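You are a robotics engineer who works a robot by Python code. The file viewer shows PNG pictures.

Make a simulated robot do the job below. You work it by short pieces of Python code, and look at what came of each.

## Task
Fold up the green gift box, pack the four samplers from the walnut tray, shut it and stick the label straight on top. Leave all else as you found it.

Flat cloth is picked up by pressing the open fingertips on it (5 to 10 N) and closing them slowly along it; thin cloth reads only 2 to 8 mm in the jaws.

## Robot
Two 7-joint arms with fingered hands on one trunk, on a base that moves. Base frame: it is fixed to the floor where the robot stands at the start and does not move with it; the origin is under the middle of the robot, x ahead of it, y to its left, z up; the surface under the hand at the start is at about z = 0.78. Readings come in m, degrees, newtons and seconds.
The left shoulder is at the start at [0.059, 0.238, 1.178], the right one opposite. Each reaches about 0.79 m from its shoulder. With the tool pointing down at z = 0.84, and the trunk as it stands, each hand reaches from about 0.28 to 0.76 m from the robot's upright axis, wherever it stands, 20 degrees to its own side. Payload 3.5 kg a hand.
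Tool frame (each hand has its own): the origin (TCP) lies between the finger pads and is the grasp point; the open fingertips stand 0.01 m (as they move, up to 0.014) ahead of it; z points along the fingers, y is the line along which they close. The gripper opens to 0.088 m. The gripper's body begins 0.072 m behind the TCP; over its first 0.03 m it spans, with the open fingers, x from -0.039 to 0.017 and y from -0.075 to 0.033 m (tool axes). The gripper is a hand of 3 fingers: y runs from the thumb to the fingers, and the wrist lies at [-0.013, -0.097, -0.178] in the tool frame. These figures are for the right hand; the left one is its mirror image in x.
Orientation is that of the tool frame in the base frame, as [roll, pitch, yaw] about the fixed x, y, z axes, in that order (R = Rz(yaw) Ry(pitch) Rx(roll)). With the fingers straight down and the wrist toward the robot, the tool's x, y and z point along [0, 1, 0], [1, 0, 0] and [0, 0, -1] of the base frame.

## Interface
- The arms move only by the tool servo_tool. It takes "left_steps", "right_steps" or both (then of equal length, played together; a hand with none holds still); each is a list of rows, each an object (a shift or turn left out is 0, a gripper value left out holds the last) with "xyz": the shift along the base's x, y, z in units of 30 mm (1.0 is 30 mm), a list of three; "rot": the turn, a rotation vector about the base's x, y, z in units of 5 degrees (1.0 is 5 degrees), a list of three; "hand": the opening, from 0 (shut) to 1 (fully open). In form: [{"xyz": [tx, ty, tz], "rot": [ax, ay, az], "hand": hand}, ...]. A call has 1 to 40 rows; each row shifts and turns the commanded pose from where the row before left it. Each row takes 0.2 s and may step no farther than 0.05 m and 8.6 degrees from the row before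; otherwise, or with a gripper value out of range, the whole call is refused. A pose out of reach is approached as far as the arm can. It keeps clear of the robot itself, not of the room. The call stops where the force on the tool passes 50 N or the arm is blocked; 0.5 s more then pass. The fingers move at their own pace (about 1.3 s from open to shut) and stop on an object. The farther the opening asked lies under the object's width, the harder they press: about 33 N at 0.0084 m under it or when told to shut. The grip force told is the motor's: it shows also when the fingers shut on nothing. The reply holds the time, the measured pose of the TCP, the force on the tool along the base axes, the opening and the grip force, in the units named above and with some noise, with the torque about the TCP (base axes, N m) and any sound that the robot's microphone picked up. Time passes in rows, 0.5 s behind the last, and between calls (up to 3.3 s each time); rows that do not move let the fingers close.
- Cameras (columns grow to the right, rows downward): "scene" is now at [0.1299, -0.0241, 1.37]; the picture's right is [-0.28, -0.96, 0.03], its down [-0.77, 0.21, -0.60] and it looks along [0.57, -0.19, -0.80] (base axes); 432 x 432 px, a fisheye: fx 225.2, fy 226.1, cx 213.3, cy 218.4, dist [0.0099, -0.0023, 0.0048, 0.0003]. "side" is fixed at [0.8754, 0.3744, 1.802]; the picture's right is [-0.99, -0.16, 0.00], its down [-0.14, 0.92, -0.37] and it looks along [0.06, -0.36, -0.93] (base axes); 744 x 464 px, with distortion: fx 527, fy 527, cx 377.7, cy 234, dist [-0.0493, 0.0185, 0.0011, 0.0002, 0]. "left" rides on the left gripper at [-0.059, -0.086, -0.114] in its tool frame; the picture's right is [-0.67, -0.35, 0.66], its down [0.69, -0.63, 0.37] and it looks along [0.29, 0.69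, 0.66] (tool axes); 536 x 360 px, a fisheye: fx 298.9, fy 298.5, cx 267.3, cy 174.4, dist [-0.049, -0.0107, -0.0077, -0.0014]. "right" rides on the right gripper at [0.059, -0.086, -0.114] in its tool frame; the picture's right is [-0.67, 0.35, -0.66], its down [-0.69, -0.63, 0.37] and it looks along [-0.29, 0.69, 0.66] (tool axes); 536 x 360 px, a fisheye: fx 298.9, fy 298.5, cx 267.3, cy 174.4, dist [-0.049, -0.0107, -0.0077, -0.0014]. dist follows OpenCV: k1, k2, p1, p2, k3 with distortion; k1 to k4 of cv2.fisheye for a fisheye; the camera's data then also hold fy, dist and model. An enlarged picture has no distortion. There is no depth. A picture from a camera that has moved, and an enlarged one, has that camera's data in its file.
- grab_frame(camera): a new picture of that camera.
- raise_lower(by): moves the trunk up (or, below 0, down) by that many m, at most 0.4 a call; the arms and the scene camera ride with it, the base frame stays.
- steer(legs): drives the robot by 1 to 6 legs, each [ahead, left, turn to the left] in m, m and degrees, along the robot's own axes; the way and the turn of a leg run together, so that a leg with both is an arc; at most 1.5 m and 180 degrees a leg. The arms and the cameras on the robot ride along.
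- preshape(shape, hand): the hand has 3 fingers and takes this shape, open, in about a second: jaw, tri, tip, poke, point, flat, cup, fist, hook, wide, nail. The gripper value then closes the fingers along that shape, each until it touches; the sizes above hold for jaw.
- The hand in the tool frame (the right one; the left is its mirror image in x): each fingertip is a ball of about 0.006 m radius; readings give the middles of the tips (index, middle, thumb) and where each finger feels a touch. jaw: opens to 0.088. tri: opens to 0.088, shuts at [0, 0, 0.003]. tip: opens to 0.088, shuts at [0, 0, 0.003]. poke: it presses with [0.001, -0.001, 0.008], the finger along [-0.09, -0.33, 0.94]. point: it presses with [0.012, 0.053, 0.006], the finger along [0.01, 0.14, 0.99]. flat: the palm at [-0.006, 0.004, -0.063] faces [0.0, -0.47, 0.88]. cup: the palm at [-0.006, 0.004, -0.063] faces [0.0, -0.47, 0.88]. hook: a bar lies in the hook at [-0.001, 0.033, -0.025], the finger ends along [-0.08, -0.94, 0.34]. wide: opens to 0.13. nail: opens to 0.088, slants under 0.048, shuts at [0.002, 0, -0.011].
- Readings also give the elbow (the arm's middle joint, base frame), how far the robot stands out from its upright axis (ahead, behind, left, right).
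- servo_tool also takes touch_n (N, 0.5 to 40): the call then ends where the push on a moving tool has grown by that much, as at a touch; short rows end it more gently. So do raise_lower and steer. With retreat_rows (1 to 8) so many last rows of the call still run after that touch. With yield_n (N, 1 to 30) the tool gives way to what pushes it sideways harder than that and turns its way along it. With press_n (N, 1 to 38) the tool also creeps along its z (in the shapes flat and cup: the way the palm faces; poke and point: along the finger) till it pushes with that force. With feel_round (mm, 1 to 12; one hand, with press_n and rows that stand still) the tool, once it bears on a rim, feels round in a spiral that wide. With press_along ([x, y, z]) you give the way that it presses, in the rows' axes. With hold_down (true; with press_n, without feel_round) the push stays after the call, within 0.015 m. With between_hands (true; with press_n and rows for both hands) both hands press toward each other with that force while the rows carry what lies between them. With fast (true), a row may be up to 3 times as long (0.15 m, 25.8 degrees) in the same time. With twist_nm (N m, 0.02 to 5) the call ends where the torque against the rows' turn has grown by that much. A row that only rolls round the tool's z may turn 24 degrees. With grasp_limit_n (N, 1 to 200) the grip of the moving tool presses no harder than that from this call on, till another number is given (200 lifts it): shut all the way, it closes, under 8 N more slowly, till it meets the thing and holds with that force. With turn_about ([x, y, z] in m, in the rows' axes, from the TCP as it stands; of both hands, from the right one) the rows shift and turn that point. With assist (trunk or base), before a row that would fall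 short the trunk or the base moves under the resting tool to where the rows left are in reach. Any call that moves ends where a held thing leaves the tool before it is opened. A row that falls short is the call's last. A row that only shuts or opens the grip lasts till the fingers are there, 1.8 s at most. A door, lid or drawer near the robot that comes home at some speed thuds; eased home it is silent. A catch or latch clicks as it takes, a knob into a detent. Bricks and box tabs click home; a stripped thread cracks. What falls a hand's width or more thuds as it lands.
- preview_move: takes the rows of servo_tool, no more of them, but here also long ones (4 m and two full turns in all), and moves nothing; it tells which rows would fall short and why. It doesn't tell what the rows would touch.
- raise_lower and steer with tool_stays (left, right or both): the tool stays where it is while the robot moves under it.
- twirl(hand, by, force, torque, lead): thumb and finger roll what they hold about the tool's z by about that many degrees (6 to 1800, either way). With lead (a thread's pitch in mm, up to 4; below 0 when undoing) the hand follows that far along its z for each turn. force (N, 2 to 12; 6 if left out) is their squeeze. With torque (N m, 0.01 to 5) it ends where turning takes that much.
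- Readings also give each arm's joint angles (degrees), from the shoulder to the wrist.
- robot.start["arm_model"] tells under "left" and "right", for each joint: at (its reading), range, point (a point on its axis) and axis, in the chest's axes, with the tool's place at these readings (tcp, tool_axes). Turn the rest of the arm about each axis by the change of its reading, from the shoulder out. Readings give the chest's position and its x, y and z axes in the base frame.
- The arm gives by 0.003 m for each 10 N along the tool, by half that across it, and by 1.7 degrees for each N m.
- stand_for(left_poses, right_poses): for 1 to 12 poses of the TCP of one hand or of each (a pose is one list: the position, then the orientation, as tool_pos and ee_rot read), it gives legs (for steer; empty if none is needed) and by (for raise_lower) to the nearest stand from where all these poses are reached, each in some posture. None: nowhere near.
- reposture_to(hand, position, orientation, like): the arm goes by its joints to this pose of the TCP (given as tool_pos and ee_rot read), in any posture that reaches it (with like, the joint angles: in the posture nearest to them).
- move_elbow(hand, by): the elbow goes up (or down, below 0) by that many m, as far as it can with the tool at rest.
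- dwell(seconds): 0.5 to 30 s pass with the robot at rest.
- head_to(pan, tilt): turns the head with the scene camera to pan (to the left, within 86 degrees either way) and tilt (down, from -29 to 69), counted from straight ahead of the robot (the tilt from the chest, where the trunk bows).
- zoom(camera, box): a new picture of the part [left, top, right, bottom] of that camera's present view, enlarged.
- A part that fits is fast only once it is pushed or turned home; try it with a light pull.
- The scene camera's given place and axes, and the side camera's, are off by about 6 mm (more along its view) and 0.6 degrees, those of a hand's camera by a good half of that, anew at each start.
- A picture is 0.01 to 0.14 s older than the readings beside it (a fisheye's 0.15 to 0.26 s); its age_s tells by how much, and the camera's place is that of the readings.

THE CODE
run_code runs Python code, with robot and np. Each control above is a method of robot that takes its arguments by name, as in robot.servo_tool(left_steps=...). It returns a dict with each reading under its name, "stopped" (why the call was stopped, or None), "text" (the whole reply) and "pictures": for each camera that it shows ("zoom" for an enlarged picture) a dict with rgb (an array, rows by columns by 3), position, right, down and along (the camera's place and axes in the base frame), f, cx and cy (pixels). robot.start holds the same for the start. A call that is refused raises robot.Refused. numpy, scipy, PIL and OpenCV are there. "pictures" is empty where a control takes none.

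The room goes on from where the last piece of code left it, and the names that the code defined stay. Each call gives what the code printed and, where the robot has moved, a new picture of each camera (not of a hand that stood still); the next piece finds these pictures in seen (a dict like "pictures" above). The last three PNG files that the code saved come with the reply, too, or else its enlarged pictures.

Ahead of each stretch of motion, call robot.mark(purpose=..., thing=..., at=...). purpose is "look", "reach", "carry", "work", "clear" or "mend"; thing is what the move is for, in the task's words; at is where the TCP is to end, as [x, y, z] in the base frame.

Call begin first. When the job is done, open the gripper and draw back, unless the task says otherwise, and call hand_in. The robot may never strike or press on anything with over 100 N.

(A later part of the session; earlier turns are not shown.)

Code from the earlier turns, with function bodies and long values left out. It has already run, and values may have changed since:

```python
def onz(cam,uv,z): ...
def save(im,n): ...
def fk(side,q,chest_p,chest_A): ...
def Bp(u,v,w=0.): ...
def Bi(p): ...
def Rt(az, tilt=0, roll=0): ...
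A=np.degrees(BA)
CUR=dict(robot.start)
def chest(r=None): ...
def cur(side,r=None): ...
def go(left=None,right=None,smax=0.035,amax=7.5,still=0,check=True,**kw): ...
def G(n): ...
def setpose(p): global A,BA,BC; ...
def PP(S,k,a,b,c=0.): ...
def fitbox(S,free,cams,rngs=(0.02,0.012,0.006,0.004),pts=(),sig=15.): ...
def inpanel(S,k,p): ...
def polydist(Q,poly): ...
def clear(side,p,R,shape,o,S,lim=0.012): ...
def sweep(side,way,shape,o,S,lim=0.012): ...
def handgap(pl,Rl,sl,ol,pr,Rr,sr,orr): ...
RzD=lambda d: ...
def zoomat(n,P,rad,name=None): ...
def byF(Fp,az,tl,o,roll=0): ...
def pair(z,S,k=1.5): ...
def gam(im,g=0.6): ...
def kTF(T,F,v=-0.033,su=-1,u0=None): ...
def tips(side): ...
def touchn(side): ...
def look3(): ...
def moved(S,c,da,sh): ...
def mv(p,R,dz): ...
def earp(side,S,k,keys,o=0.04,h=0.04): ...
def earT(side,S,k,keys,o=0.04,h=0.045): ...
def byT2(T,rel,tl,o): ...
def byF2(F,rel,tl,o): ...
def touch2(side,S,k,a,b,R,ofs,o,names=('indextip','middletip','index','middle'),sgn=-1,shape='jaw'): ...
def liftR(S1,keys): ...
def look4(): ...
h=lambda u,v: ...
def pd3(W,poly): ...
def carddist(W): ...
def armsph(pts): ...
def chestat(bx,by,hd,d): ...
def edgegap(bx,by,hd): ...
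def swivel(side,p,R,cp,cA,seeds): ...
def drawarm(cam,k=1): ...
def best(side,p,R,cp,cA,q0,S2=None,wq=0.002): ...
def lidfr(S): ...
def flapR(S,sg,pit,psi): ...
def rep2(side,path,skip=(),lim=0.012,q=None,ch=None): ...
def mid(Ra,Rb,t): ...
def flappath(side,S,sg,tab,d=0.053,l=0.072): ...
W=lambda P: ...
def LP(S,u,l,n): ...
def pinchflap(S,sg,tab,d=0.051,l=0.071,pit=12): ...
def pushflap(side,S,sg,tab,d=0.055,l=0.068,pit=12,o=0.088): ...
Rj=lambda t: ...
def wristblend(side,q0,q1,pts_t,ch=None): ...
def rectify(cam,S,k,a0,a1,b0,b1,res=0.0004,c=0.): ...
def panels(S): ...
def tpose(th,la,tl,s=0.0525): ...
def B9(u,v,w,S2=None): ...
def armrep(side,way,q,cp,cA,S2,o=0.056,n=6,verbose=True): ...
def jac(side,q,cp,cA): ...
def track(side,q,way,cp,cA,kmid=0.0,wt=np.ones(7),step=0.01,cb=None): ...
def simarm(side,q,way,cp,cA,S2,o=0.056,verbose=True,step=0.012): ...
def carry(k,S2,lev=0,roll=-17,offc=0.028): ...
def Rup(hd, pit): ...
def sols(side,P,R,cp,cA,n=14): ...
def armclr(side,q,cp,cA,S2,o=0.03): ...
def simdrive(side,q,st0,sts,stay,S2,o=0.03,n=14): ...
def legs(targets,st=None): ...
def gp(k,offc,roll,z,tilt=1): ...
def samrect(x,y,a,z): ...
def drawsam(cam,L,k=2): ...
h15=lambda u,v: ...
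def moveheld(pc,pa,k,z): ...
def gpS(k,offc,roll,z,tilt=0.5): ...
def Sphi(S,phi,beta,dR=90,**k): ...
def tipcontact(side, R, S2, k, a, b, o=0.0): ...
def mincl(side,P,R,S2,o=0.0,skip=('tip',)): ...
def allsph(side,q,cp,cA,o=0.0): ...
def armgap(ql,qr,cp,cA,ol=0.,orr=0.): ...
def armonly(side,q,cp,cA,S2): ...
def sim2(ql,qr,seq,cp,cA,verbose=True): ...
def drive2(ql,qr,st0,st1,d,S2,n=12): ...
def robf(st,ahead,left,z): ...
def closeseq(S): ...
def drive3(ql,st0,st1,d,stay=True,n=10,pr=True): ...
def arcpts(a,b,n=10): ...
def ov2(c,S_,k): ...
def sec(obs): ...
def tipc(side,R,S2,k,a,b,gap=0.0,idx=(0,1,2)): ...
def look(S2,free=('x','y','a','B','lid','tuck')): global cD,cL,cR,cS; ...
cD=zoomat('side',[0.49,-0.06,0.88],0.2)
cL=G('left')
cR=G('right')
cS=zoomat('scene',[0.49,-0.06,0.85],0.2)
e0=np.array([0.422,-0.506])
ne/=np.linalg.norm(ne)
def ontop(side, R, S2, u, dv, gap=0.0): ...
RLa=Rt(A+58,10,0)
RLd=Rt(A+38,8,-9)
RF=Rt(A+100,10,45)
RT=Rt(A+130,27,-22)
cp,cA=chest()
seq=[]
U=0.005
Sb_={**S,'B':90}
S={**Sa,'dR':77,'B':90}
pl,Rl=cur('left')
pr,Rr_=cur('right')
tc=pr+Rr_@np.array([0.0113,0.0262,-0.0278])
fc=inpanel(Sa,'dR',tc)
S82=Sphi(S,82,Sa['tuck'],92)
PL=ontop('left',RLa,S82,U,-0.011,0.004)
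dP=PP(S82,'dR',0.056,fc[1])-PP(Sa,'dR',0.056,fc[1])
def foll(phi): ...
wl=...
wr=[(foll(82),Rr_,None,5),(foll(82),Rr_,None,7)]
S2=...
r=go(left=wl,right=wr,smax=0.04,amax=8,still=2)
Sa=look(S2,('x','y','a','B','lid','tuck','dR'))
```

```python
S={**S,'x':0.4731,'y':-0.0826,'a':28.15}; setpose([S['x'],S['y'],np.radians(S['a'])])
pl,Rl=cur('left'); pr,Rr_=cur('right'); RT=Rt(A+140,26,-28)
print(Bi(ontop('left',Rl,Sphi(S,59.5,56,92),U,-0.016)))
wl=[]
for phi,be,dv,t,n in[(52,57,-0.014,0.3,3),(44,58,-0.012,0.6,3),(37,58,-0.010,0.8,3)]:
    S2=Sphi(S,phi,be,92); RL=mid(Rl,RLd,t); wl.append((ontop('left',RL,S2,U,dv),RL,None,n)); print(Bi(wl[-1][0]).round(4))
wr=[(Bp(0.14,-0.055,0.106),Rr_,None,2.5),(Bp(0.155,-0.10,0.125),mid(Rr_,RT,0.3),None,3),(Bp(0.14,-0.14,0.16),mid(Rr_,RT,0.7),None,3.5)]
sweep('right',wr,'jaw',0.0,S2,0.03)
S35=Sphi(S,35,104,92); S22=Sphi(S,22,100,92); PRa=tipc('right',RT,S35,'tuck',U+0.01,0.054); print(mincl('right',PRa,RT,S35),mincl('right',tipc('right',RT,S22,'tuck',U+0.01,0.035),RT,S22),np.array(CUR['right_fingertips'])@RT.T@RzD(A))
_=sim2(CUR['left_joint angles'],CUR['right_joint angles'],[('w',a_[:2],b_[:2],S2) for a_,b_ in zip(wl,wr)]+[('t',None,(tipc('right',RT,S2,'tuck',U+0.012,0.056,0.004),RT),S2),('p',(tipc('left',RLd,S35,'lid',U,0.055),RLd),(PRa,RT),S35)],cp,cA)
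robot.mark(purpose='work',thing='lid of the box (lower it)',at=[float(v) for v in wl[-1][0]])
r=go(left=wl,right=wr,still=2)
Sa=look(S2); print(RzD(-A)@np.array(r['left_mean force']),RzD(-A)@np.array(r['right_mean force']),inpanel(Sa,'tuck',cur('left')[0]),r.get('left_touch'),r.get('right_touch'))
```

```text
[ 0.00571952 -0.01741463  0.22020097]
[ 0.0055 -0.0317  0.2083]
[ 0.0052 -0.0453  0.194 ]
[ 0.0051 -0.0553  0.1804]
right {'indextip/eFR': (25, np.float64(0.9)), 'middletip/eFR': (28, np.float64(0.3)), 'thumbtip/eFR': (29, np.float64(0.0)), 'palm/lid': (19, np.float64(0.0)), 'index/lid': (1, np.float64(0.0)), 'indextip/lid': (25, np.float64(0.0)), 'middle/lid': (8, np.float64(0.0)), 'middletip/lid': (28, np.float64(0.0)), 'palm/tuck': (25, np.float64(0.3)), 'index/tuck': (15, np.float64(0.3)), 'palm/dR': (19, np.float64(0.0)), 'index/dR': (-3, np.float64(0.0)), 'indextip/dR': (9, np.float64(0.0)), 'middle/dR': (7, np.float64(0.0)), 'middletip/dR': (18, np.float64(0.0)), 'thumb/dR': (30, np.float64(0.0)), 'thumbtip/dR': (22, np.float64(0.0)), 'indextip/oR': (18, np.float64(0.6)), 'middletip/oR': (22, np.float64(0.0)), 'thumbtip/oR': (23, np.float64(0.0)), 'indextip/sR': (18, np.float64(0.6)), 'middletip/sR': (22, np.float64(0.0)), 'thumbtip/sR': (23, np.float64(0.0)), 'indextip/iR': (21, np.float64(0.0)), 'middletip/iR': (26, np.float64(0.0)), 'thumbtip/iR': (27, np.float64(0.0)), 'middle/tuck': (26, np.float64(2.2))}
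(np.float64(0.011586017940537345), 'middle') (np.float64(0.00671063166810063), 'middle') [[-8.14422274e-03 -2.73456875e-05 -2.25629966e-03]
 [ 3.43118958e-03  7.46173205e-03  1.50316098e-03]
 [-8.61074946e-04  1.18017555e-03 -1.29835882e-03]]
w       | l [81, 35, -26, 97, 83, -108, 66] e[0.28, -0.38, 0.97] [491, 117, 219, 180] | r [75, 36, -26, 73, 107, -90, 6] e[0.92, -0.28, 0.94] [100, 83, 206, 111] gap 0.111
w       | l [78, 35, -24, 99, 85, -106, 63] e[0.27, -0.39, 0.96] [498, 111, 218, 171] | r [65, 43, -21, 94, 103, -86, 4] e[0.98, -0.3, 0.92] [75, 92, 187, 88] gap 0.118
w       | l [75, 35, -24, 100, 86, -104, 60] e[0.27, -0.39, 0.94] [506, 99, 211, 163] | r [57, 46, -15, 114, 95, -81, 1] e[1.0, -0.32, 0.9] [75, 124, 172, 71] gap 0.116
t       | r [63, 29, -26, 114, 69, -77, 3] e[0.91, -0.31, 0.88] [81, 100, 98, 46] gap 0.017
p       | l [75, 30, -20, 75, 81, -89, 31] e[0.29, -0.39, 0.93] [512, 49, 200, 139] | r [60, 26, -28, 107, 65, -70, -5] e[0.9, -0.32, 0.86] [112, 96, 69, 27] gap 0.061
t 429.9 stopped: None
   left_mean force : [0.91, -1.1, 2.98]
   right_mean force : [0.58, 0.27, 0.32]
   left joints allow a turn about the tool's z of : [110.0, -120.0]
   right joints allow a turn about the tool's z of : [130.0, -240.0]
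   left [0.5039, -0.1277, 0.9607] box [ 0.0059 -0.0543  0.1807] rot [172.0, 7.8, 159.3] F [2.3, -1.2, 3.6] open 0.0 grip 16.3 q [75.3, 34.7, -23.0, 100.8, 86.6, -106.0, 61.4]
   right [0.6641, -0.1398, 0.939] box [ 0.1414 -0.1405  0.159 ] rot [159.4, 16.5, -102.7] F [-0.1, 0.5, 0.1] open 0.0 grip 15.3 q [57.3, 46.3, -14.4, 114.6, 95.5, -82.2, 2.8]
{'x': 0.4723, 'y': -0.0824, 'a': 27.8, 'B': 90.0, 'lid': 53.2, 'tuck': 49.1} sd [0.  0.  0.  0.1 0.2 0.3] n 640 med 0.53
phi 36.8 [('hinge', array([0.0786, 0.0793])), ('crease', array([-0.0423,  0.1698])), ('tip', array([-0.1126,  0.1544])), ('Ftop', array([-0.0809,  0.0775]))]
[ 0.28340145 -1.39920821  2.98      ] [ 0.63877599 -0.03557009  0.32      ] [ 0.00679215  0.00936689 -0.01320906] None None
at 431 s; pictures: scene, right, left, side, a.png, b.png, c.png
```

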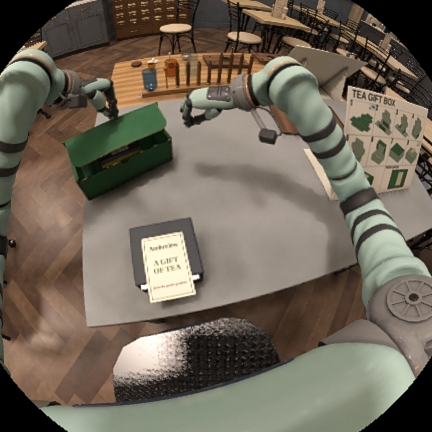

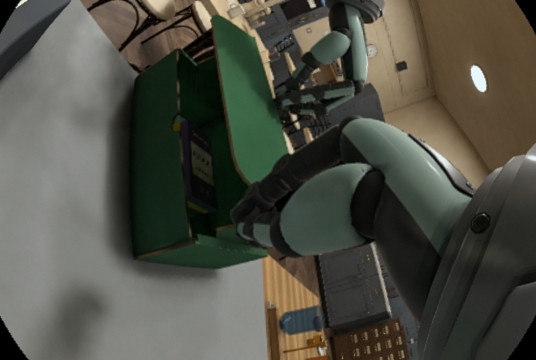

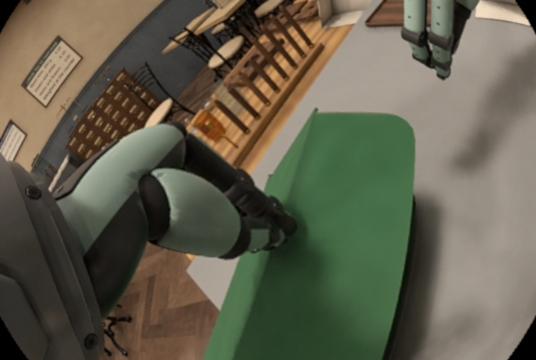

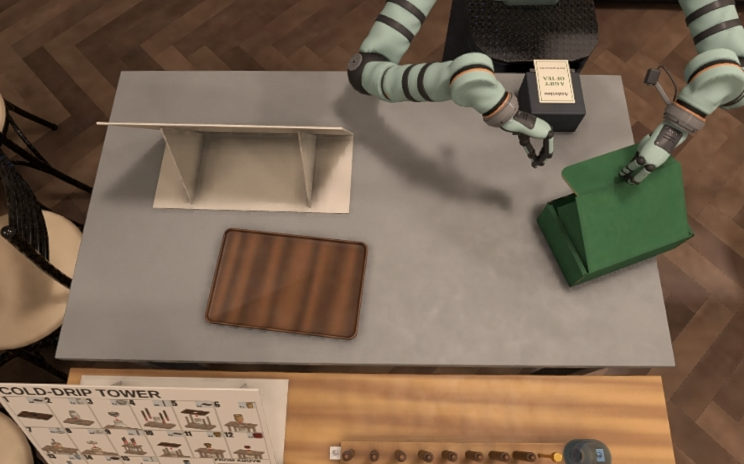

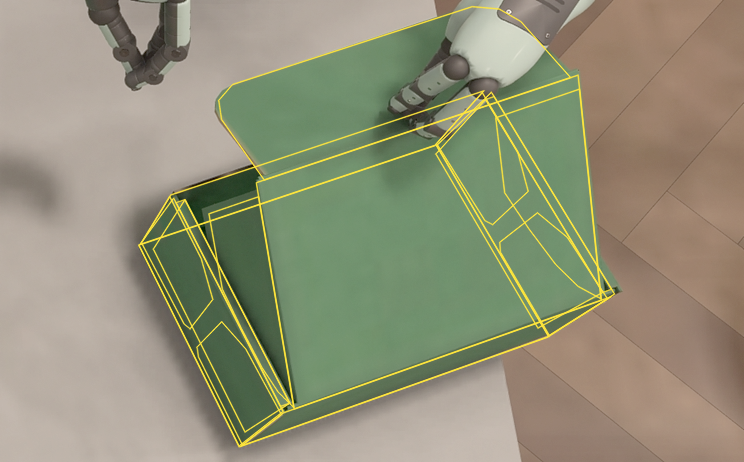

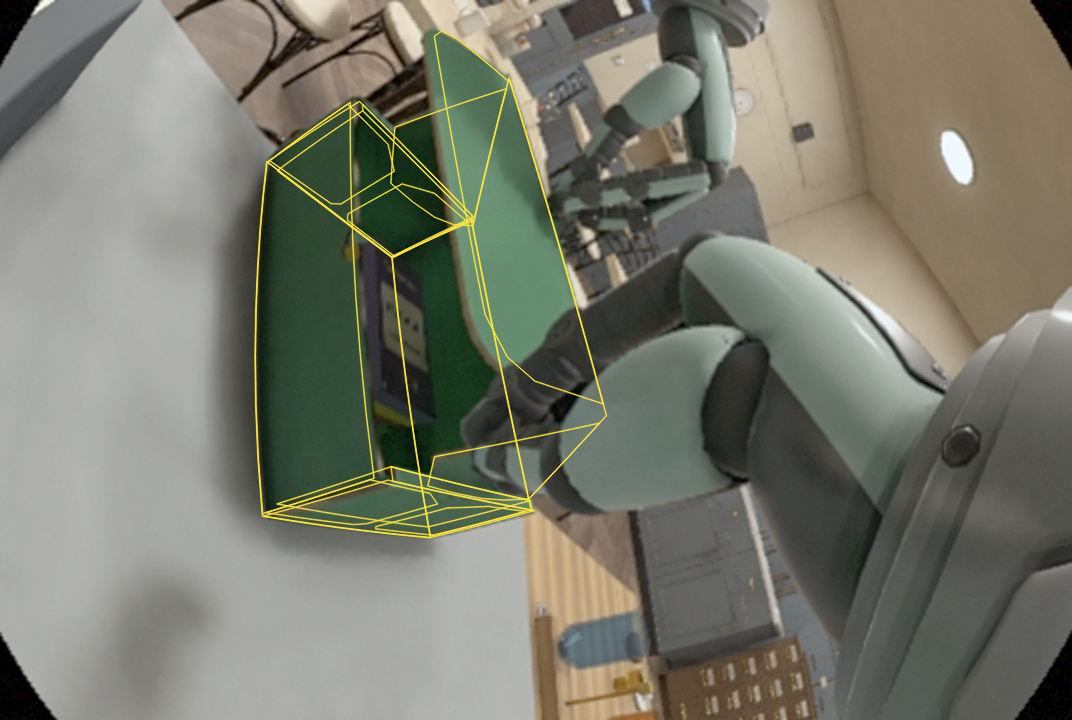

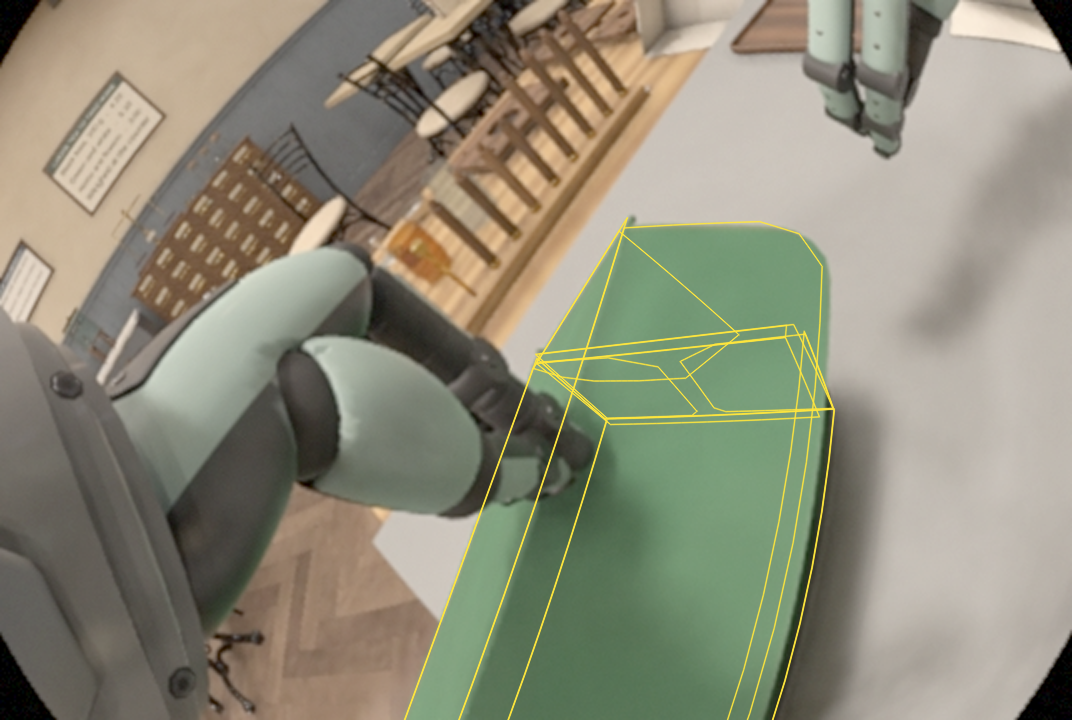

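```python
S={**S,'x':0.4727,'y':-0.0828,'a':28.0}; setpose([S['x'],S['y'],np.radians(S['a'])])
pl,Rl=cur('left'); pr,Rr_=cur('right'); print(Bi(pl),Bi(ontop('left',Rl,Sphi(S,37,51,92),U,-0.011)),CUR['left_fingertips'],CUR['right_fingertips'])
for RT in[Rt(A+140,26,-28),Rt(A+135,30,-18),Rt(A+120,38,-12),Rt(A+150,15,-30)]:
    print('---')
    seq=[]
    for nm,phi,be,lp,s,g in[('x',36.5,51,('top',0.012),None,0),('a',36.5,51,('r',0.095),0.056,0.004),('b',36,65,('r',0.07),0.055,0),('c',36,80,('r',0.05),0.053,0),('d',35,104,('r',0.05),0.049,0),('e',24,100,('r',0.05),0.035,0)]:
        S2=Sphi(S,phi,be,92); PL=ontop('left',RLd,S2,U,lp[1]) if lp[0]=='top' else tipc('left',RLd,S2,'lid',U,lp[1])
        PR=Bp(0.09,-0.125,0.178) if s is None else tipc('right',RT,S2,'tuck',U+0.012,s,g); seq.append((nm,(PL,RLd),(PR,RT),S2))
    print([round(mincl('right',*s_[2],s_[3])[0]*1000) for s_ in seq],[round(mincl('left',*s_[1],s_[3])[0]*1000) for s_ in seq])
    _=sim2(CUR['left_joint angles'],CUR['right_joint angles'],[(a,b,c,d) for a,b,c,d in seq],cp,cA,verbose=False)
    ql,qr=CUR['left_joint angles'],CUR['right_joint angles']
    for nm,L_,R_,S2 in seq:
        ql=track('left',ql,[L_],cp,cA,step=0.02)[-1]; qr=track('right',qr,[R_],cp,cA,step=0.02)[-1]
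        print(nm,qr.round(0),fk('right',qr,cp,cA)[2][3].round(2),(armonly('right',qr,cp,cA,S2)*1000).round(0),round(armgap(ql,qr,cp,cA),3))
```

```text
[ 0.00646869 -0.05429186  0.1807    ] [ 0.00550307 -0.05596357  0.18164683] [[-0.0041, 0.0001, 0.0027], [0.0102, 0.0017, 0.0044], [0.0015, 0.0005, 0.0021]] [[0.0057, 0.0058, 0.0023], [-0.0077, 0.0009, 0.0031], [0.0003, 0.0007, 0.0018]]
---
[48, 24, 24, 23, 12, 8] [21, 13, 13, 13, 14, 18]
x [ 59.  38. -17. 118.  81. -78.  -2.] [ 0.97 -0.32  0.88] [ 83. 132. 135.  53.] 0.093
a [ 63.  28. -25. 114.  69. -79.   4.] [ 0.91 -0.31  0.88] [111.  98. 103.  46.] 0.047
b [ 61.  27. -26. 113.  67. -76.   1.] [ 0.91 -0.31  0.87] [112.  98.  86.  35.] 0.054
c [ 61.  26. -26. 111.  66. -74.  -1.] [ 0.9  -0.32  0.86] [115. 104.  79.  31.] 0.056
d [ 61.  25. -27. 107.  65. -71.  -5.] [ 0.9  -0.32  0.86] [119.  96.  74.  28.] 0.058
e [ 58.  25. -27. 108.  64. -69.  -6.] [ 0.9  -0.33  0.85] [118.  92.  59.  18.] 0.062
---
[50, 23, 24, 22, 9, 5] [21, 13, 13, 13, 14, 18]
x [ 57.  37. -16. 117.  82. -76.   5.] [ 0.97 -0.32  0.88] [ 84. 131. 138.  47.] 0.093
a [ 62.  28. -24. 113.  70. -76.  11.] [ 0.91 -0.31  0.87] [111.  93. 108.  39.] 0.049
b [ 60.  27. -24. 112.  68. -74.   8.] [ 0.91 -0.32  0.86] [112.  95.  92.  29.] 0.055
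c [ 59.  26. -25. 110.  67. -72.   6.] [ 0.9  -0.32  0.86] [115. 100.  84.  25.] 0.058
d [ 59.  25. -25. 106.  66. -69.   1.] [ 0.9  -0.32  0.85] [120.  91.  78.  22.] 0.061
e [ 57.  24. -26. 107.  65. -67.   0.] [ 0.9  -0.33  0.84] [119.  88.  63.  13.] 0.065
---
[49, 23, 24, 23, 9, 4] [21, 13, 13, 13, 14, 18]
x [ 51.  32. -14. 124.  63. -74.  20.] [ 0.95 -0.35  0.84] [ 94. 131. 114.  11.] 0.096
a [ 55.  21. -23. 119.  50. -76.  25.] [ 0.89 -0.34  0.83] [130.  95.  94.   1.] 0.05
b [ 53.  21. -24. 118.  48. -72.  22.] [ 0.89 -0.35  0.82] [131.  96.  76.  -7.] 0.056
c [ 53.  20. -24. 116.  47. -69.  20.] [ 0.89 -0.35  0.82] [132. 102.  67.  -9.] 0.058
d [ 53.  20. -25. 111.  45. -64.  17.] [ 0.89 -0.35  0.82] [135. 102.  59. -10.] 0.062
e [ 50.  20. -26. 112.  44. -62.  16.] [ 0.89 -0.36  0.81] [136.  98.  43. -18.] 0.066
---
[44, 28, 23, 20, 10, 7] [21, 13, 13, 13, 14, 18]
x [ 66.  41. -22. 114.  89. -85.  -3.] [ 0.96 -0.3   0.92] [ 83. 133. 154.  86.] 0.089
a [ 71.  31. -29. 110.  79. -85.   2.] [ 0.9  -0.29  0.91] [111. 105. 124.  83.] 0.041
b [ 69.  30. -30. 109.  76. -83.  -0.] [ 0.9  -0.29  0.9 ] [111. 104. 107.  70.] 0.048
c [ 68.  29. -30. 107.  75. -81.  -3.] [ 0.9  -0.29  0.9 ] [114. 107. 100.  65.] 0.051
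d [ 67.  27. -30. 103.  74. -79.  -7.] [ 0.89 -0.3   0.89] [119.  92.  95.  60.] 0.052
e [ 65.  27. -31. 105.  72. -78.  -7.] [ 0.9  -0.3   0.88] [116.  91.  80.  50.] 0.055
at 431 s; pictures: none, as the robot has not moved
```

```python
RT=Rt(A+148,17,-31); wl=[];wr=[]
for phi,be,lp,s,g,n in[(37,51,('top',-0.002),Bp(0.125,-0.137,0.168),0,1.5),(36.5,51,('top',0.013),Bp(0.095,-0.125,0.178),0,2),(36.5,51,('r',0.115),Bp(0.045,-0.11,0.178),0,2.5),(36.5,51,('r',0.09),0.056,0.003,2.5),(36,65,('r',0.068),0.055,0,2.5),(36,80,('r',0.05),0.053,0,3)]:
    S2=Sphi(S,phi,be,92); PL=ontop('left',RLd,S2,U,lp[1],-0.0005) if lp[0]=='top' else tipc('left',RLd,S2,'lid',U,lp[1],0.0005)
    PR=s if np.ndim(s) else tipc('right',RT,S2,'tuck',U+0.012,s,g)
    wl.append((PL,RLd,None,n)); wr.append((PR,RT if n>1.5 else mid(Rr_,RT,0.5),None,n)); print(Bi(PL).round(4),Bi(PR).round(4),handgap(PL,RLd,'jaw',0,PR,RT,'jaw',0))
robot.mark(purpose='work',thing='tuck of the lid (bend it in)',at=[float(v) for v in wr[-1][0]])
r=go(left=wl,right=wr,still=2)
Sa=look(S2); print(RzD(-A)@np.array(r['left_mean force']),RzD(-A)@np.array(r['right_mean force']),inpanel(Sa,'lid',cur('left')[0]),inpanel(Sa,'tuck',cur('right')[0]),r.get('left_touch'),r.get('right_touch'))
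```

```text
[ 0.0053 -0.0469  0.1805] [ 0.125 -0.137  0.168] ('index', 'middle', np.float64(0.108))
[ 0.0053 -0.0327  0.1735] [ 0.095 -0.125  0.178] ('index', 'middle', np.float64(0.093))
[ 0.0053 -0.0111  0.1586] [ 0.045 -0.11   0.178] ('cam', 'palm', np.float64(0.063))
[0.0053 0.009  0.1438] [ 0.0189 -0.1031  0.1669] ('cam', 'middle', np.float64(0.042))
[0.0053 0.0262 0.1302] [ 0.0189 -0.0985  0.1487] ('cam', 'middle', np.float64(0.05))
[0.0053 0.0408 0.1196] [ 0.0189 -0.0908  0.1382] ('cam', 'middle', np.float64(0.053))
t 434.3 stopped: None
   left_mean force : [0.3, -0.82, 1.5]
   right_mean force : [0.32, -0.11, -0.16]
   left joints allow a turn about the tool's z of : [50.0, -110.0]
   right joints allow a turn about the tool's z of : [90.0, -240.0]
   left [0.4586, -0.0436, 0.9] box [0.006  0.0412 0.12  ] rot [172.0, 9.0, 155.9] F [0.1, -0.2, 1.9] open 0.0 grip 15.4 q [75.0, 29.5, -19.2, 74.7, 80.8, -89.7, 30.3]
   right [0.5295, -0.1551, 0.9184] box [ 0.0162 -0.0905  0.1384] rot [162.8, 31.0, -93.9] F [0.9, -0.1, 0.9] open 0.0 grip 15.1 q [66.5, 28.5, -29.7, 109.2, 72.3, -80.2, -2.0]
{'x': 0.4721, 'y': -0.0852, 'a': 26.4, 'B': 90.5, 'lid': 54.3, 'tuck': 80.0} sd [ 0.   0.   1.  11.9 13.8 15. ] n 19 med 0.04
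phi 35.2 [('hinge', array([0.0755, 0.0793])), ('crease', array([-0.0478,  0.1664])), ('tip', array([-0.0989,  0.1157])), ('Ftop', array([-0.0833,  0.0775]))]
[-0.1200824  -0.86485849  1.5       ] [ 0.23090136 -0.24735514 -0.16      ] [ 0.00636293  0.0513227  -0.01358851] [ 0.02037779  0.04961945 -0.0097971 ] None None
at 435 s; pictures: scene, right, left, side, a.png, b.png, c.png
```

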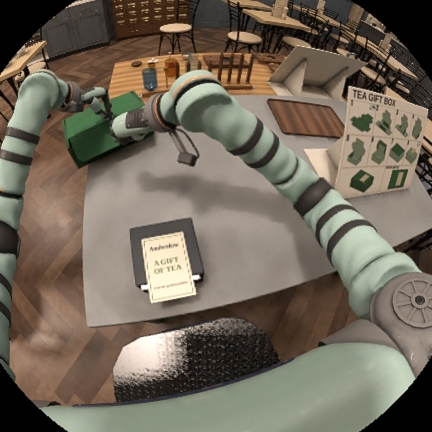

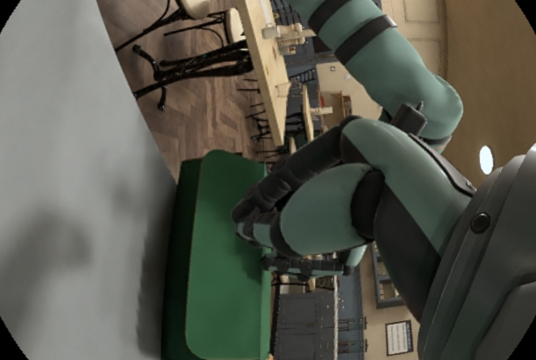

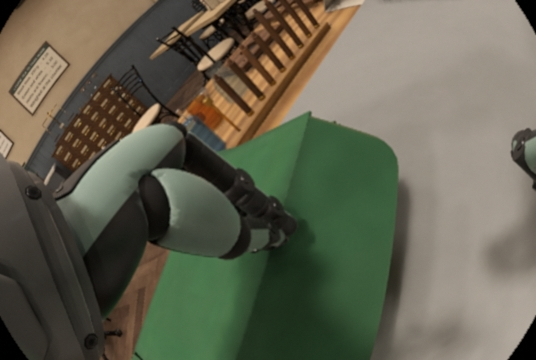

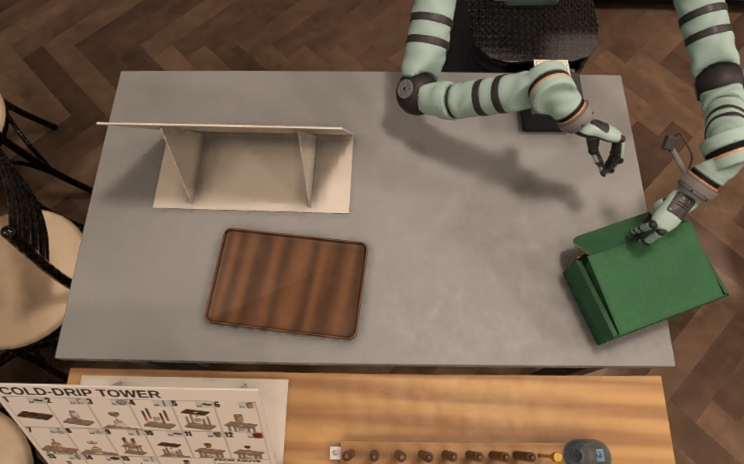

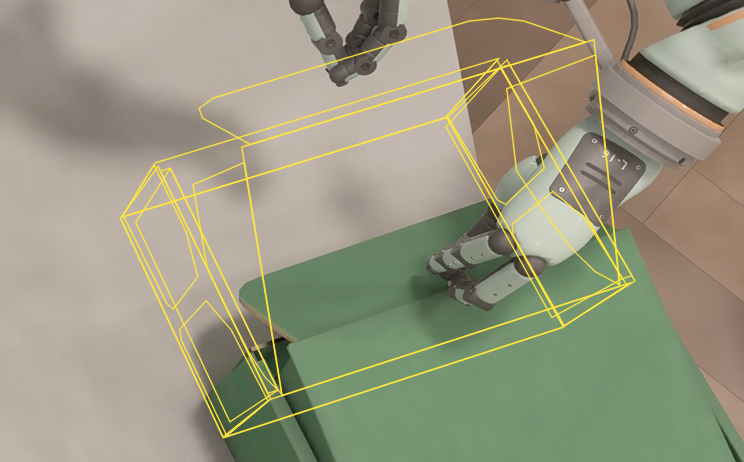

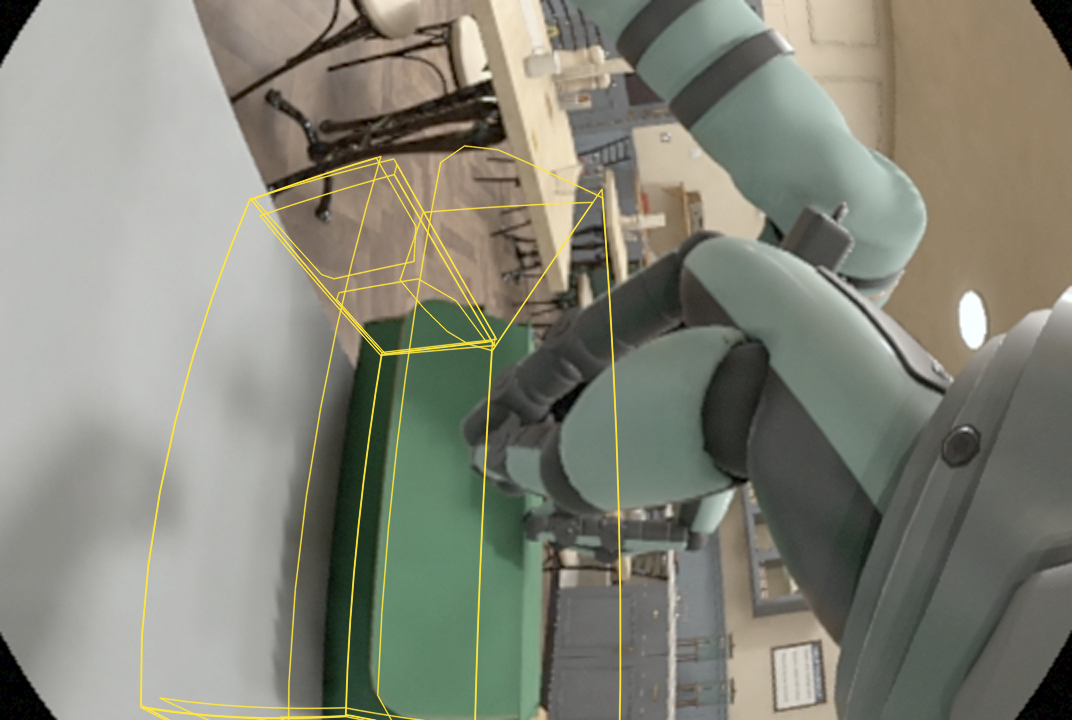

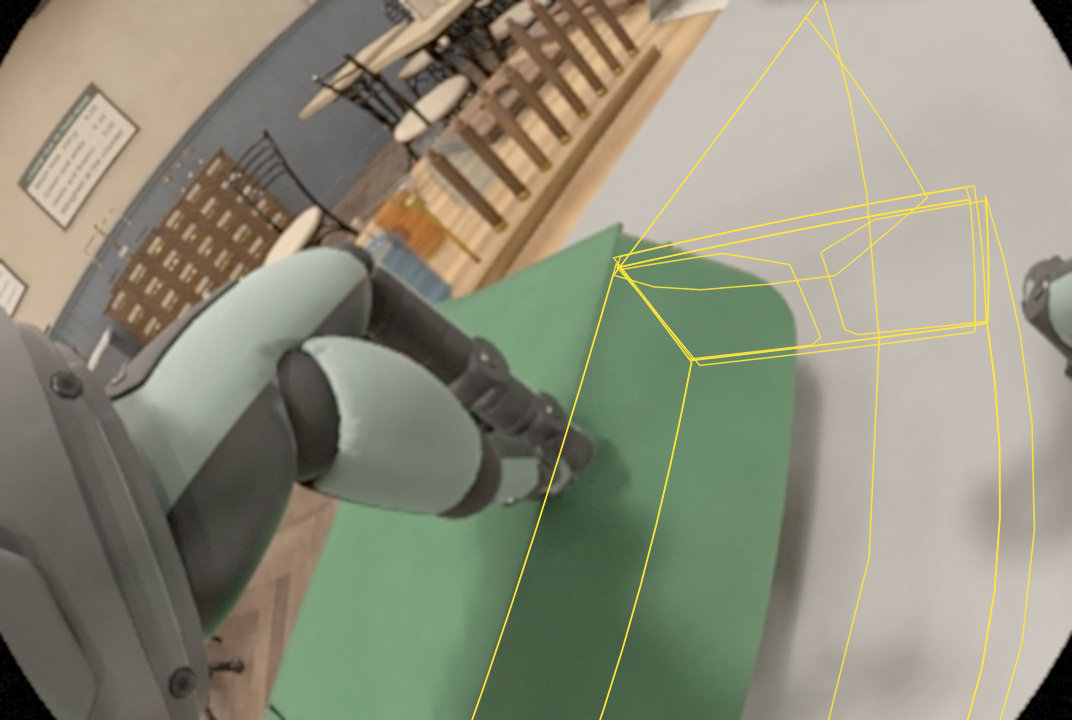

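```python
g=G('side'); c1=onz(g,(564,272),0.78); c2=onz(g,(600,344),0.78); print(c1,c2)
a_=np.degrees(np.arctan2(*(c2-c1)[1::-1]))-90; cen=(c1+c2)/2-RzD(a_)@np.array([0.119,0,0]); print(a_,cen)
cD=zoomat('side',[cen[0],cen[1],0.84],0.17); cL=G('left'); cR=G('right'); cS=zoomat('scene',[cen[0],cen[1],0.84],0.18)
S2=Sphi({**S,'x':cen[0],'y':cen[1],'a':a_},13,52,92)
Sa=fitbox(S2,['x','y','a','lid','tuck'],[cD],(0.015,0.01,0.006,0.004))
Sa=fitbox(Sa,['x','y','a','B','lid','tuck'],[cD,cL,cR],(0.008,0.005,0.004))
save(ov2(cD,Sa,1.5),'a.png'); save(ov2(cR,Sa,2),'b.png'); save(ov2(cS,Sa,2),'c.png')
print('phi',180-Sa['B']-Sa['lid'],[round((B9(u,v,0,Sa)[:2]-e0)@ne,3) for u,v in[(-0.119,-0.078),(-0.119,0.078),(0,0),(0.119,0.078),(0.119,-0.078)]])
print(inpanel(Sa,'tuck',cur('left')[0]),inpanel(Sa,'base',cur('left')[0]),inpanel(Sa,'base',cur('right')[0]))
```

```text
[0.55245549 0.01107706 0.78      ] [0.47901522 0.14757812 0.78      ]
28.28112927717784 [0.41093997 0.0229456  0.78      ]
{'x': 0.415, 'y': 0.0273, 'a': 27.6, 'lid': 77.1, 'tuck': 52.7} sd [0.  0.  0.  0.2 0.3] n 327 med 0.32
{'x': 0.4139, 'y': 0.0264, 'a': 27.5, 'B': 89.2, 'lid': 79.6, 'tuck': 50.0} sd [0.  0.  0.  0.1 0.1 0.2] n 535 med 0.39
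phi 11.21905789180353 [np.float64(-0.024), np.float64(-0.078), np.float64(0.061), np.float64(0.146), np.float64(0.199)]
[ 0.00728833  0.0035532  -0.01740106] [ 0.00728833 -0.08273667  0.1192    ] [ 0.01865122 -0.21437992  0.1376    ]
at 438 s; pictures: a.png, b.png, c.png
```

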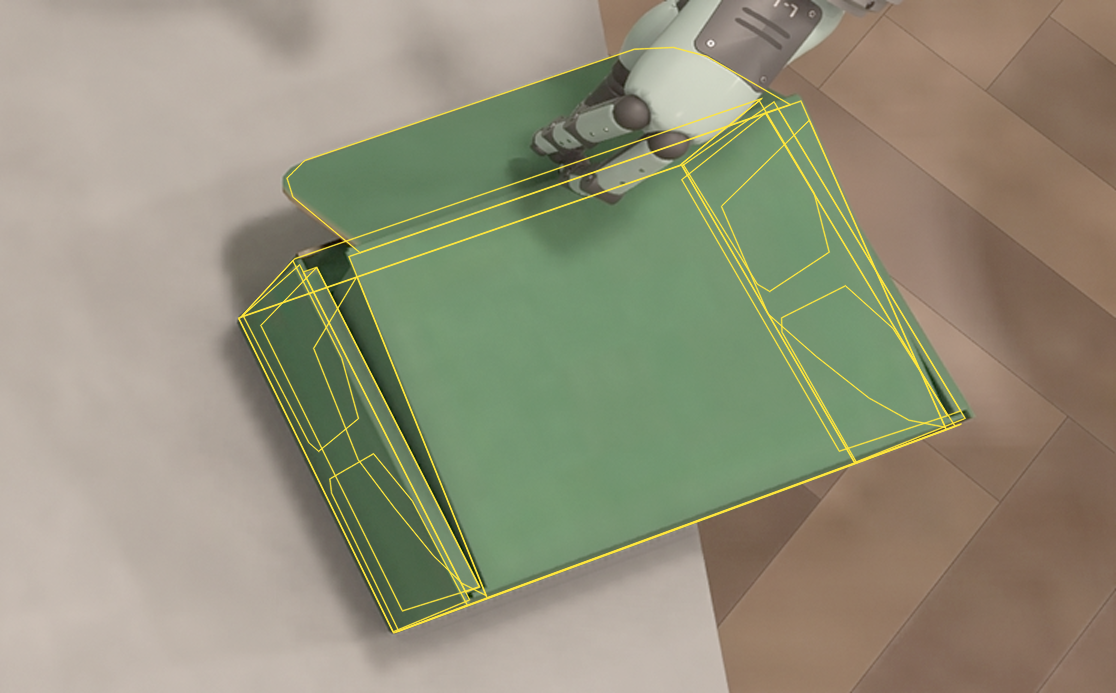

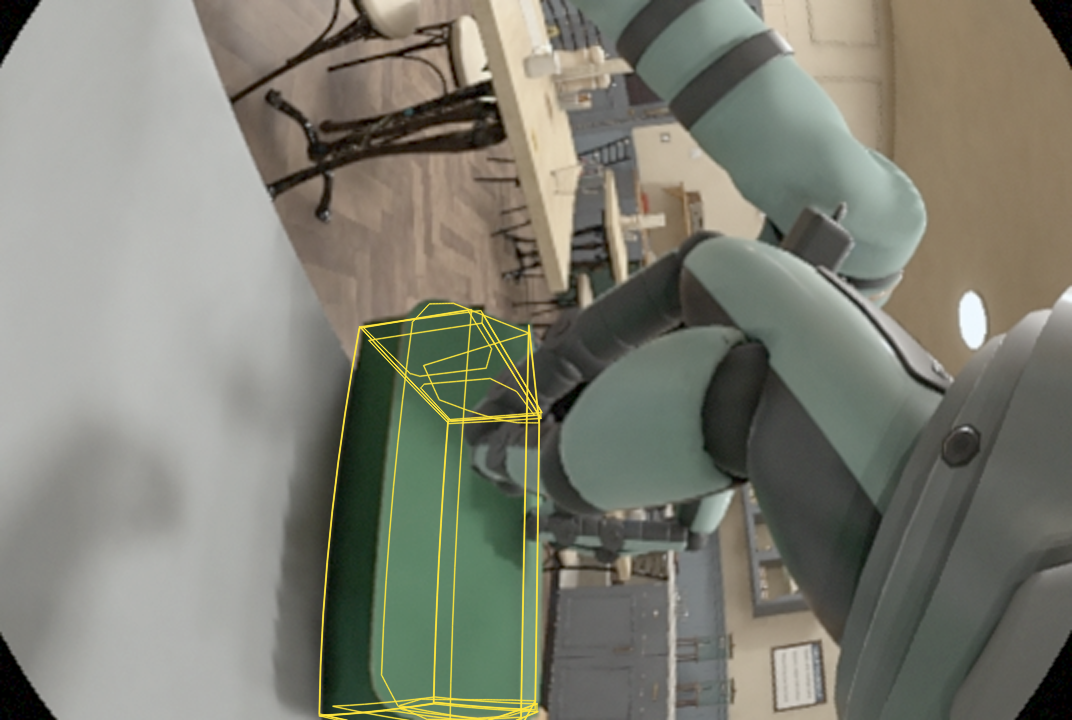

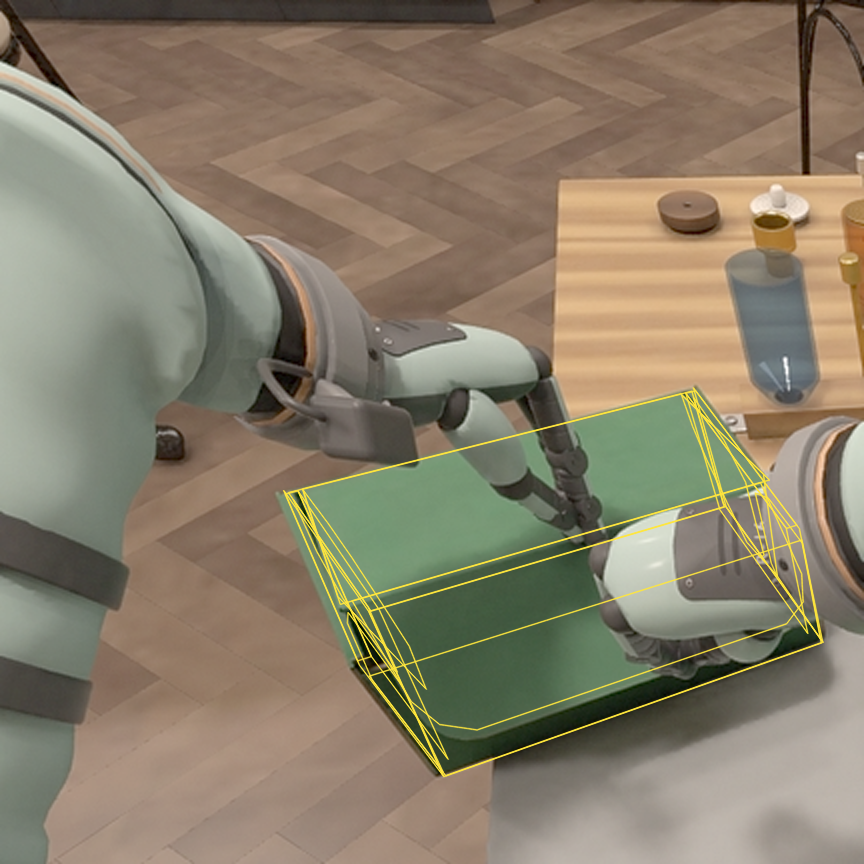

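```python
S={**Sa,'dR':92}; setpose([S['x'],S['y'],np.radians(S['a'])])
pl,Rl=cur('left'); pr,Rr_=cur('right'); print(Bi(pl),Bi(pr))
S50=Sphi(S,50,51,92); T_=np.array([0.585,-0.11,0]); SH=T_-np.array([S['x'],S['y'],0]); ST={**S50,'x':T_[0],'y':T_[1]}
for u_,tilt,roll,az in[(0.05,18,0,90),(0.04,20,0,90),(0.06,20,5,95)]:
    RP=Rt(A+az,tilt,roll); PPn=Bp(u_,-0.081,0.066)
    print('---',u_,tilt,roll,{a+'/'+b:round(v*1000) for (a,b),v in clear('right',PPn,RP,'jaw',0.03,S50,0.015).items()})
    _=sim2(CUR['left_joint angles'],CUR['right_joint angles'],[('wait',(np.array([0.45,-0.06,1.04]),Rt(A+30,8,0)),(Bp(u_,-0.19,0.125),RP),S50),('over',None,(Bp(u_,-0.085,0.098),RP),S50),('pin',None,(PPn,RP),S50),('drag',None,(PPn+SH,RP),ST)],cp,cA)
RB=Rt(A+22,5,3); PB=B9(-0.06,0.088,0.066,ST)
for ph in(50,33): print(ph,{a+'/'+b:round(v*1000) for (a,b),v in clear('left',PB,RB,'jaw',0.0,Sphi(ST,ph,51,92),0.015).items()})
S35=Sphi(ST,34,104,92); RT=Rt(A+140,20,-30)
_=sim2(*_,[('back',(PB,RB),(tipc('right',RT,ST,'tuck',-0.03,0.055),RT),ST),('push',None,(tipc('right',RT,S35,'tuck',-0.03,0.05),RT),S35),('ins',None,(tipc('right',RT,Sphi(ST,23,102),'tuck',-0.03,0.047),RT),Sphi(ST,23,102))],cp,cA)
```

```text
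[ 0.00728833 -0.08273667  0.12      ] [ 0.01865122 -0.21437992  0.1384    ]
--- 0.05 18 0 {'index/F': 14, 'indextip/F': 13, 'middle/F': 14, 'middletip/F': 13, 'thumbtip/F': 11}
wait    | l [91, 34, -19, 71, 94, -106, 30] e[0.29, -0.36, 1.02] [543, 36, 204, 149] | r [64, 11, -23, 105, 43, -110, 64] e[0.82, -0.33, 0.85] [115, 158, 63, 22] gap 0.109
over    | r [76, 11, -27, 74, 36, -82, 54] e[0.8, -0.3, 0.91] [186, 50, 65, 29] gap 0.072
pin     | r [74, 11, -29, 71, 33, -76, 53] e[0.8, -0.3, 0.9] [204, 47, 65, 65] gap 0.087
drag    | r [42, 26, -19, 127, 48, -105, 61] e[0.94, -0.39, 0.8] [123, -42, 57, -30] gap 0.245
--- 0.04 20 0 {'index/F': 14, 'indextip/F': 12, 'middle/F': 14, 'middletip/F': 12, 'thumbtip/F': 11}
wait    | l [91, 34, -19, 71, 94, -106, 30] e[0.29, -0.36, 1.02] [543, 36, 204, 149] | r [62, 9, -24, 106, 39, -108, 63] e[0.81, -0.34, 0.85] [115, 161, 51, 15] gap 0.108
over    | r [75, 9, -27, 75, 33, -81, 55] e[0.79, -0.3, 0.9] [194, 53, 53, 23] gap 0.071
pin     | r [73, 9, -30, 72, 30, -75, 54] e[0.79, -0.31, 0.89] [209, 51, 55, 60] gap 0.087
drag    | r [41, 24, -20, 127, 44, -104, 60] e[0.93, -0.39, 0.79] [132, -42, 51, -37] gap 0.242
--- 0.06 20 5 {'index/F': 14, 'indextip/F': 12, 'middle/F': 14, 'middletip/F': 13, 'thumbtip/F': 11}
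wait    | l [91, 34, -19, 71, 94, -106, 30] e[0.29, -0.36, 1.02] [543, 36, 204, 149] | r [61, 15, -21, 107, 48, -101, 59] e[0.85, -0.33, 0.85] [114, 159, 86, 17] gap 0.117
over    | r [73, 13, -24, 76, 41, -75, 46] e[0.81, -0.3, 0.9] [163, 51, 85, 23] gap 0.089
pin     | r [71, 13, -26, 73, 38, -69, 44] e[0.82, -0.31, 0.89] [188, 49, 78, 54] gap 0.105
drag    | r [40, 30, -15, 126, 53, -93, 54] e[0.97, -0.39, 0.8] [114, -44, 65, -27] gap 0.255
50 {'index/B': -2, 'indextip/B': -2, 'middle/B': 11, 'middletip/B': 11, 'thumb/B': -5, 'thumbtip/B': -5, 'cam/lid': -1, 'index/lid': -2, 'indextip/lid': -2, 'middle/lid': 11, 'middletip/lid': 11, 'thumb/lid': -5, 'thumbtip/lid': -5, 'cam/tuck': 9, 'cam/dL': -2, 'thumb/dL': 7}
33 {'index/B': -2, 'indextip/B': -2, 'middle/B': 11, 'middletip/B': 11, 'thumb/B': -5, 'thumbtip/B': -5, 'cam/lid': 14, 'index/lid': -2, 'indextip/lid': -2, 'middle/lid': 11, 'middletip/lid': 11, 'thumb/lid': -5, 'thumbtip/lid': -5, 'cam/dL': 14, 'thumb/dL': 14}
back    | l [72, 25, -23, 75, 78, -88, 12] e[0.31, -0.39, 0.91] [523, -1, 163, 110] | r [67, 37, -22, 125, 79, -93, 18] e[0.94, -0.29, 0.91] [86, 47, 70, -24] gap 0.082
push    | r [53, 33, -25, 126, 67, -84, 7] e[0.95, -0.34, 0.85] [88, 97, 74, 19] gap 0.07
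ins     | r [49, 33, -26, 126, 63, -81, 4] e[0.96, -0.36, 0.83] [94, 91, 53, 2] gap 0.083
at 438 s; pictures: none, as the robot has not moved
```

```python
def elbowup(side,q,dz,cp,cA):
    q=np.array(q,float); P,R,pts=fk(side,q,cp,cA); z1=pts[3][2]+dz
    for i in range(300):
        _,_,J=jac(side,q,cp,cA); n=np.linalg.svd(J)[2][-1]; z0=fk(side,q,cp,cA)[2][3][2]
        if (z0-z1)*np.sign(dz)>0: break
        if (fk(side,q+n*0.5,cp,cA)[2][3][2]-z0)*dz<0: n=-n
        q=track(side,q+n*1.0,[(P,R)],cp,cA)[-1]
    return q
u_=0.05; RP=Rt(A+92,16,4); PPn=Bp(u_,-0.081,0.066)
for dz in(0.08,0.12,0.16):
    print('--- dz',dz); qr=elbowup('right',CUR['right_joint angles'],dz,cp,cA); print(qr.round(0),fk('right',qr,cp,cA)[2][3].round(2))
    _=sim2(CUR['left_joint angles'],qr,[('wait',(np.array([0.45,-0.06,1.04]),Rt(A+30,8,0)),(Bp(u_,-0.19,0.125),RP),S50),('over',None,(Bp(u_,-0.085,0.098),RP),S50),('pin',None,(PPn,RP),S50),('drag',None,(PPn+SH,RP),ST),('out',None,(B9(u_,-0.16,0.13,ST),RP),ST),
      ('back',(PB,RB),(tipc('right',RT,ST,'tuck',-0.03,0.055),RT),ST),('push',None,(tipc('right',RT,S35,'tuck',-0.03,0.05),RT),S35),('ins',None,(tipc('right',RT,Sphi(ST,23,102),'tuck',-0.03,0.047),RT),Sphi(ST,23,102))],cp,cA)
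```

```text
--- dz 0.08
[ 79.  44. -49. 110.  71. -60.   6.] [ 0.94 -0.27  0.97]
wait    | l [91, 34, -19, 71, 94, -106, 30] e[0.29, -0.36, 1.02] [543, 36, 204, 149] | r [75, 32, -42, 105, 59, -96, 81] e[0.89, -0.28, 0.93] [94, 154, 95, 101] gap 0.109
over    | r [83, 23, -45, 73, 52, -73, 63] e[0.83, -0.27, 0.95] [123, 46, 130, 103] gap 0.074
pin     | r [81, 21, -46, 70, 48, -68, 62] e[0.83, -0.28, 0.94] [170, 42, 116, 109] gap 0.089
drag    | r [55, 51, -37, 126, 55, -87, 79] e[1.02, -0.33, 0.9] [81, -44, 68, 69] gap 0.246
out     | r [57, 62, -30, 144, 73, -101, 94] e[1.06, -0.34, 0.95] [93, 54, 79, 77] ERR0.002 gap 0.278
back    | l [72, 25, -23, 75, 78, -88, 12] e[0.31, -0.39, 0.91] [523, -1, 163, 110] | r [75, 51, -35, 126, 77, -77, 22] e[0.99, -0.28, 0.98] [89, 97, 136, 119] gap 0.082
push    | r [62, 47, -38, 126, 63, -69, 16] e[0.99, -0.31, 0.92] [82, 97, 74, 84] gap 0.07
ins     | r [58, 47, -39, 127, 59, -67, 14] e[1.0, -0.32, 0.9] [83, 91, 53, 66] gap 0.083
--- dz 0.12
[ 86.  49. -59. 110.  70. -51.  10.] [ 0.95 -0.27  1.01]
wait    | l [91, 34, -19, 71, 94, -106, 30] e[0.29, -0.36, 1.02] [543, 36, 204, 149] | r [82, 38, -51, 105, 61, -90, 87] e[0.91, -0.27, 0.97] [98, 154, 95, 139] gap 0.109
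over    | r [87, 26, -53, 73, 55, -69, 68] e[0.84, -0.26, 0.98] [116, 46, 141, 139] gap 0.074
pin     | r [85, 25, -55, 70, 51, -65, 67] e[0.84, -0.27, 0.96] [163, 42, 131, 131] gap 0.089
drag    | r [63, 58, -48, 126, 54, -81, 86] e[1.04, -0.32, 0.95] [83, -41, 68, 109] gap 0.246
out     | r [66, 70, -41, 144, 69, -92, 98] e[1.08, -0.34, 1.0] [100, 54, 79, 123] ERR0.005 gap 0.278
back    | l [72, 25, -23, 75, 78, -88, 12] e[0.31, -0.39, 0.91] [523, -1, 163, 110] | r [82, 59, -45, 126, 75, -66, 25] e[1.01, -0.29, 1.02] [108, 97, 136, 169] gap 0.082
push    | r [70, 55, -48, 127, 60, -60, 23] e[1.01, -0.3, 0.96] [92, 97, 74, 132] gap 0.07
ins     | r [66, 54, -49, 127, 55, -59, 22] e[1.02, -0.31, 0.94] [90, 91, 53, 113] gap 0.083
--- dz 0.16
[ 94.  52. -70. 110.  67. -43.  15.] [ 0.96 -0.26  1.05]
wait    | l [91, 34, -19, 71, 94, -106, 30] e[0.29, -0.36, 1.02] [543, 36, 204, 149] | r [88, 42, -60, 105, 62, -84, 91] e[0.92, -0.26, 1.01] [106, 154, 95, 166] gap 0.109
over    | r [92, 29, -62, 73, 58, -65, 72] e[0.85, -0.26, 1.0] [117, 46, 141, 169] gap 0.074
pin     | r [90, 28, -63, 70, 54, -61, 71] e[0.84, -0.26, 0.99] [162, 42, 141, 141] gap 0.089
drag    | r [71, 63, -58, 127, 52, -76, 92] e[1.04, -0.31, 0.99] [89, -41, 68, 141] gap 0.246
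out     | r [75, 76, -52, 144, 66, -85, 102] e[1.08, -0.34, 1.04] [108, 54, 79, 152] ERR0.009 gap 0.277
back    | l [72, 25, -23, 75, 78, -88, 12] e[0.31, -0.39, 0.91] [523, -1, 163, 110] | r [91, 64, -56, 126, 72, -57, 28] e[1.01, -0.29, 1.06] [130, 97, 136, 206] gap 0.082
push    | r [78, 60, -59, 127, 55, -53, 29] e[1.02, -0.29, 1.0] [105, 97, 74, 142] gap 0.07
ins     | r [74, 59, -59, 128, 50, -52, 30] e[1.02, -0.3, 0.98] [99, 91, 53, 116] gap 0.083
at 438 s; pictures: none, as the robot has not moved
```

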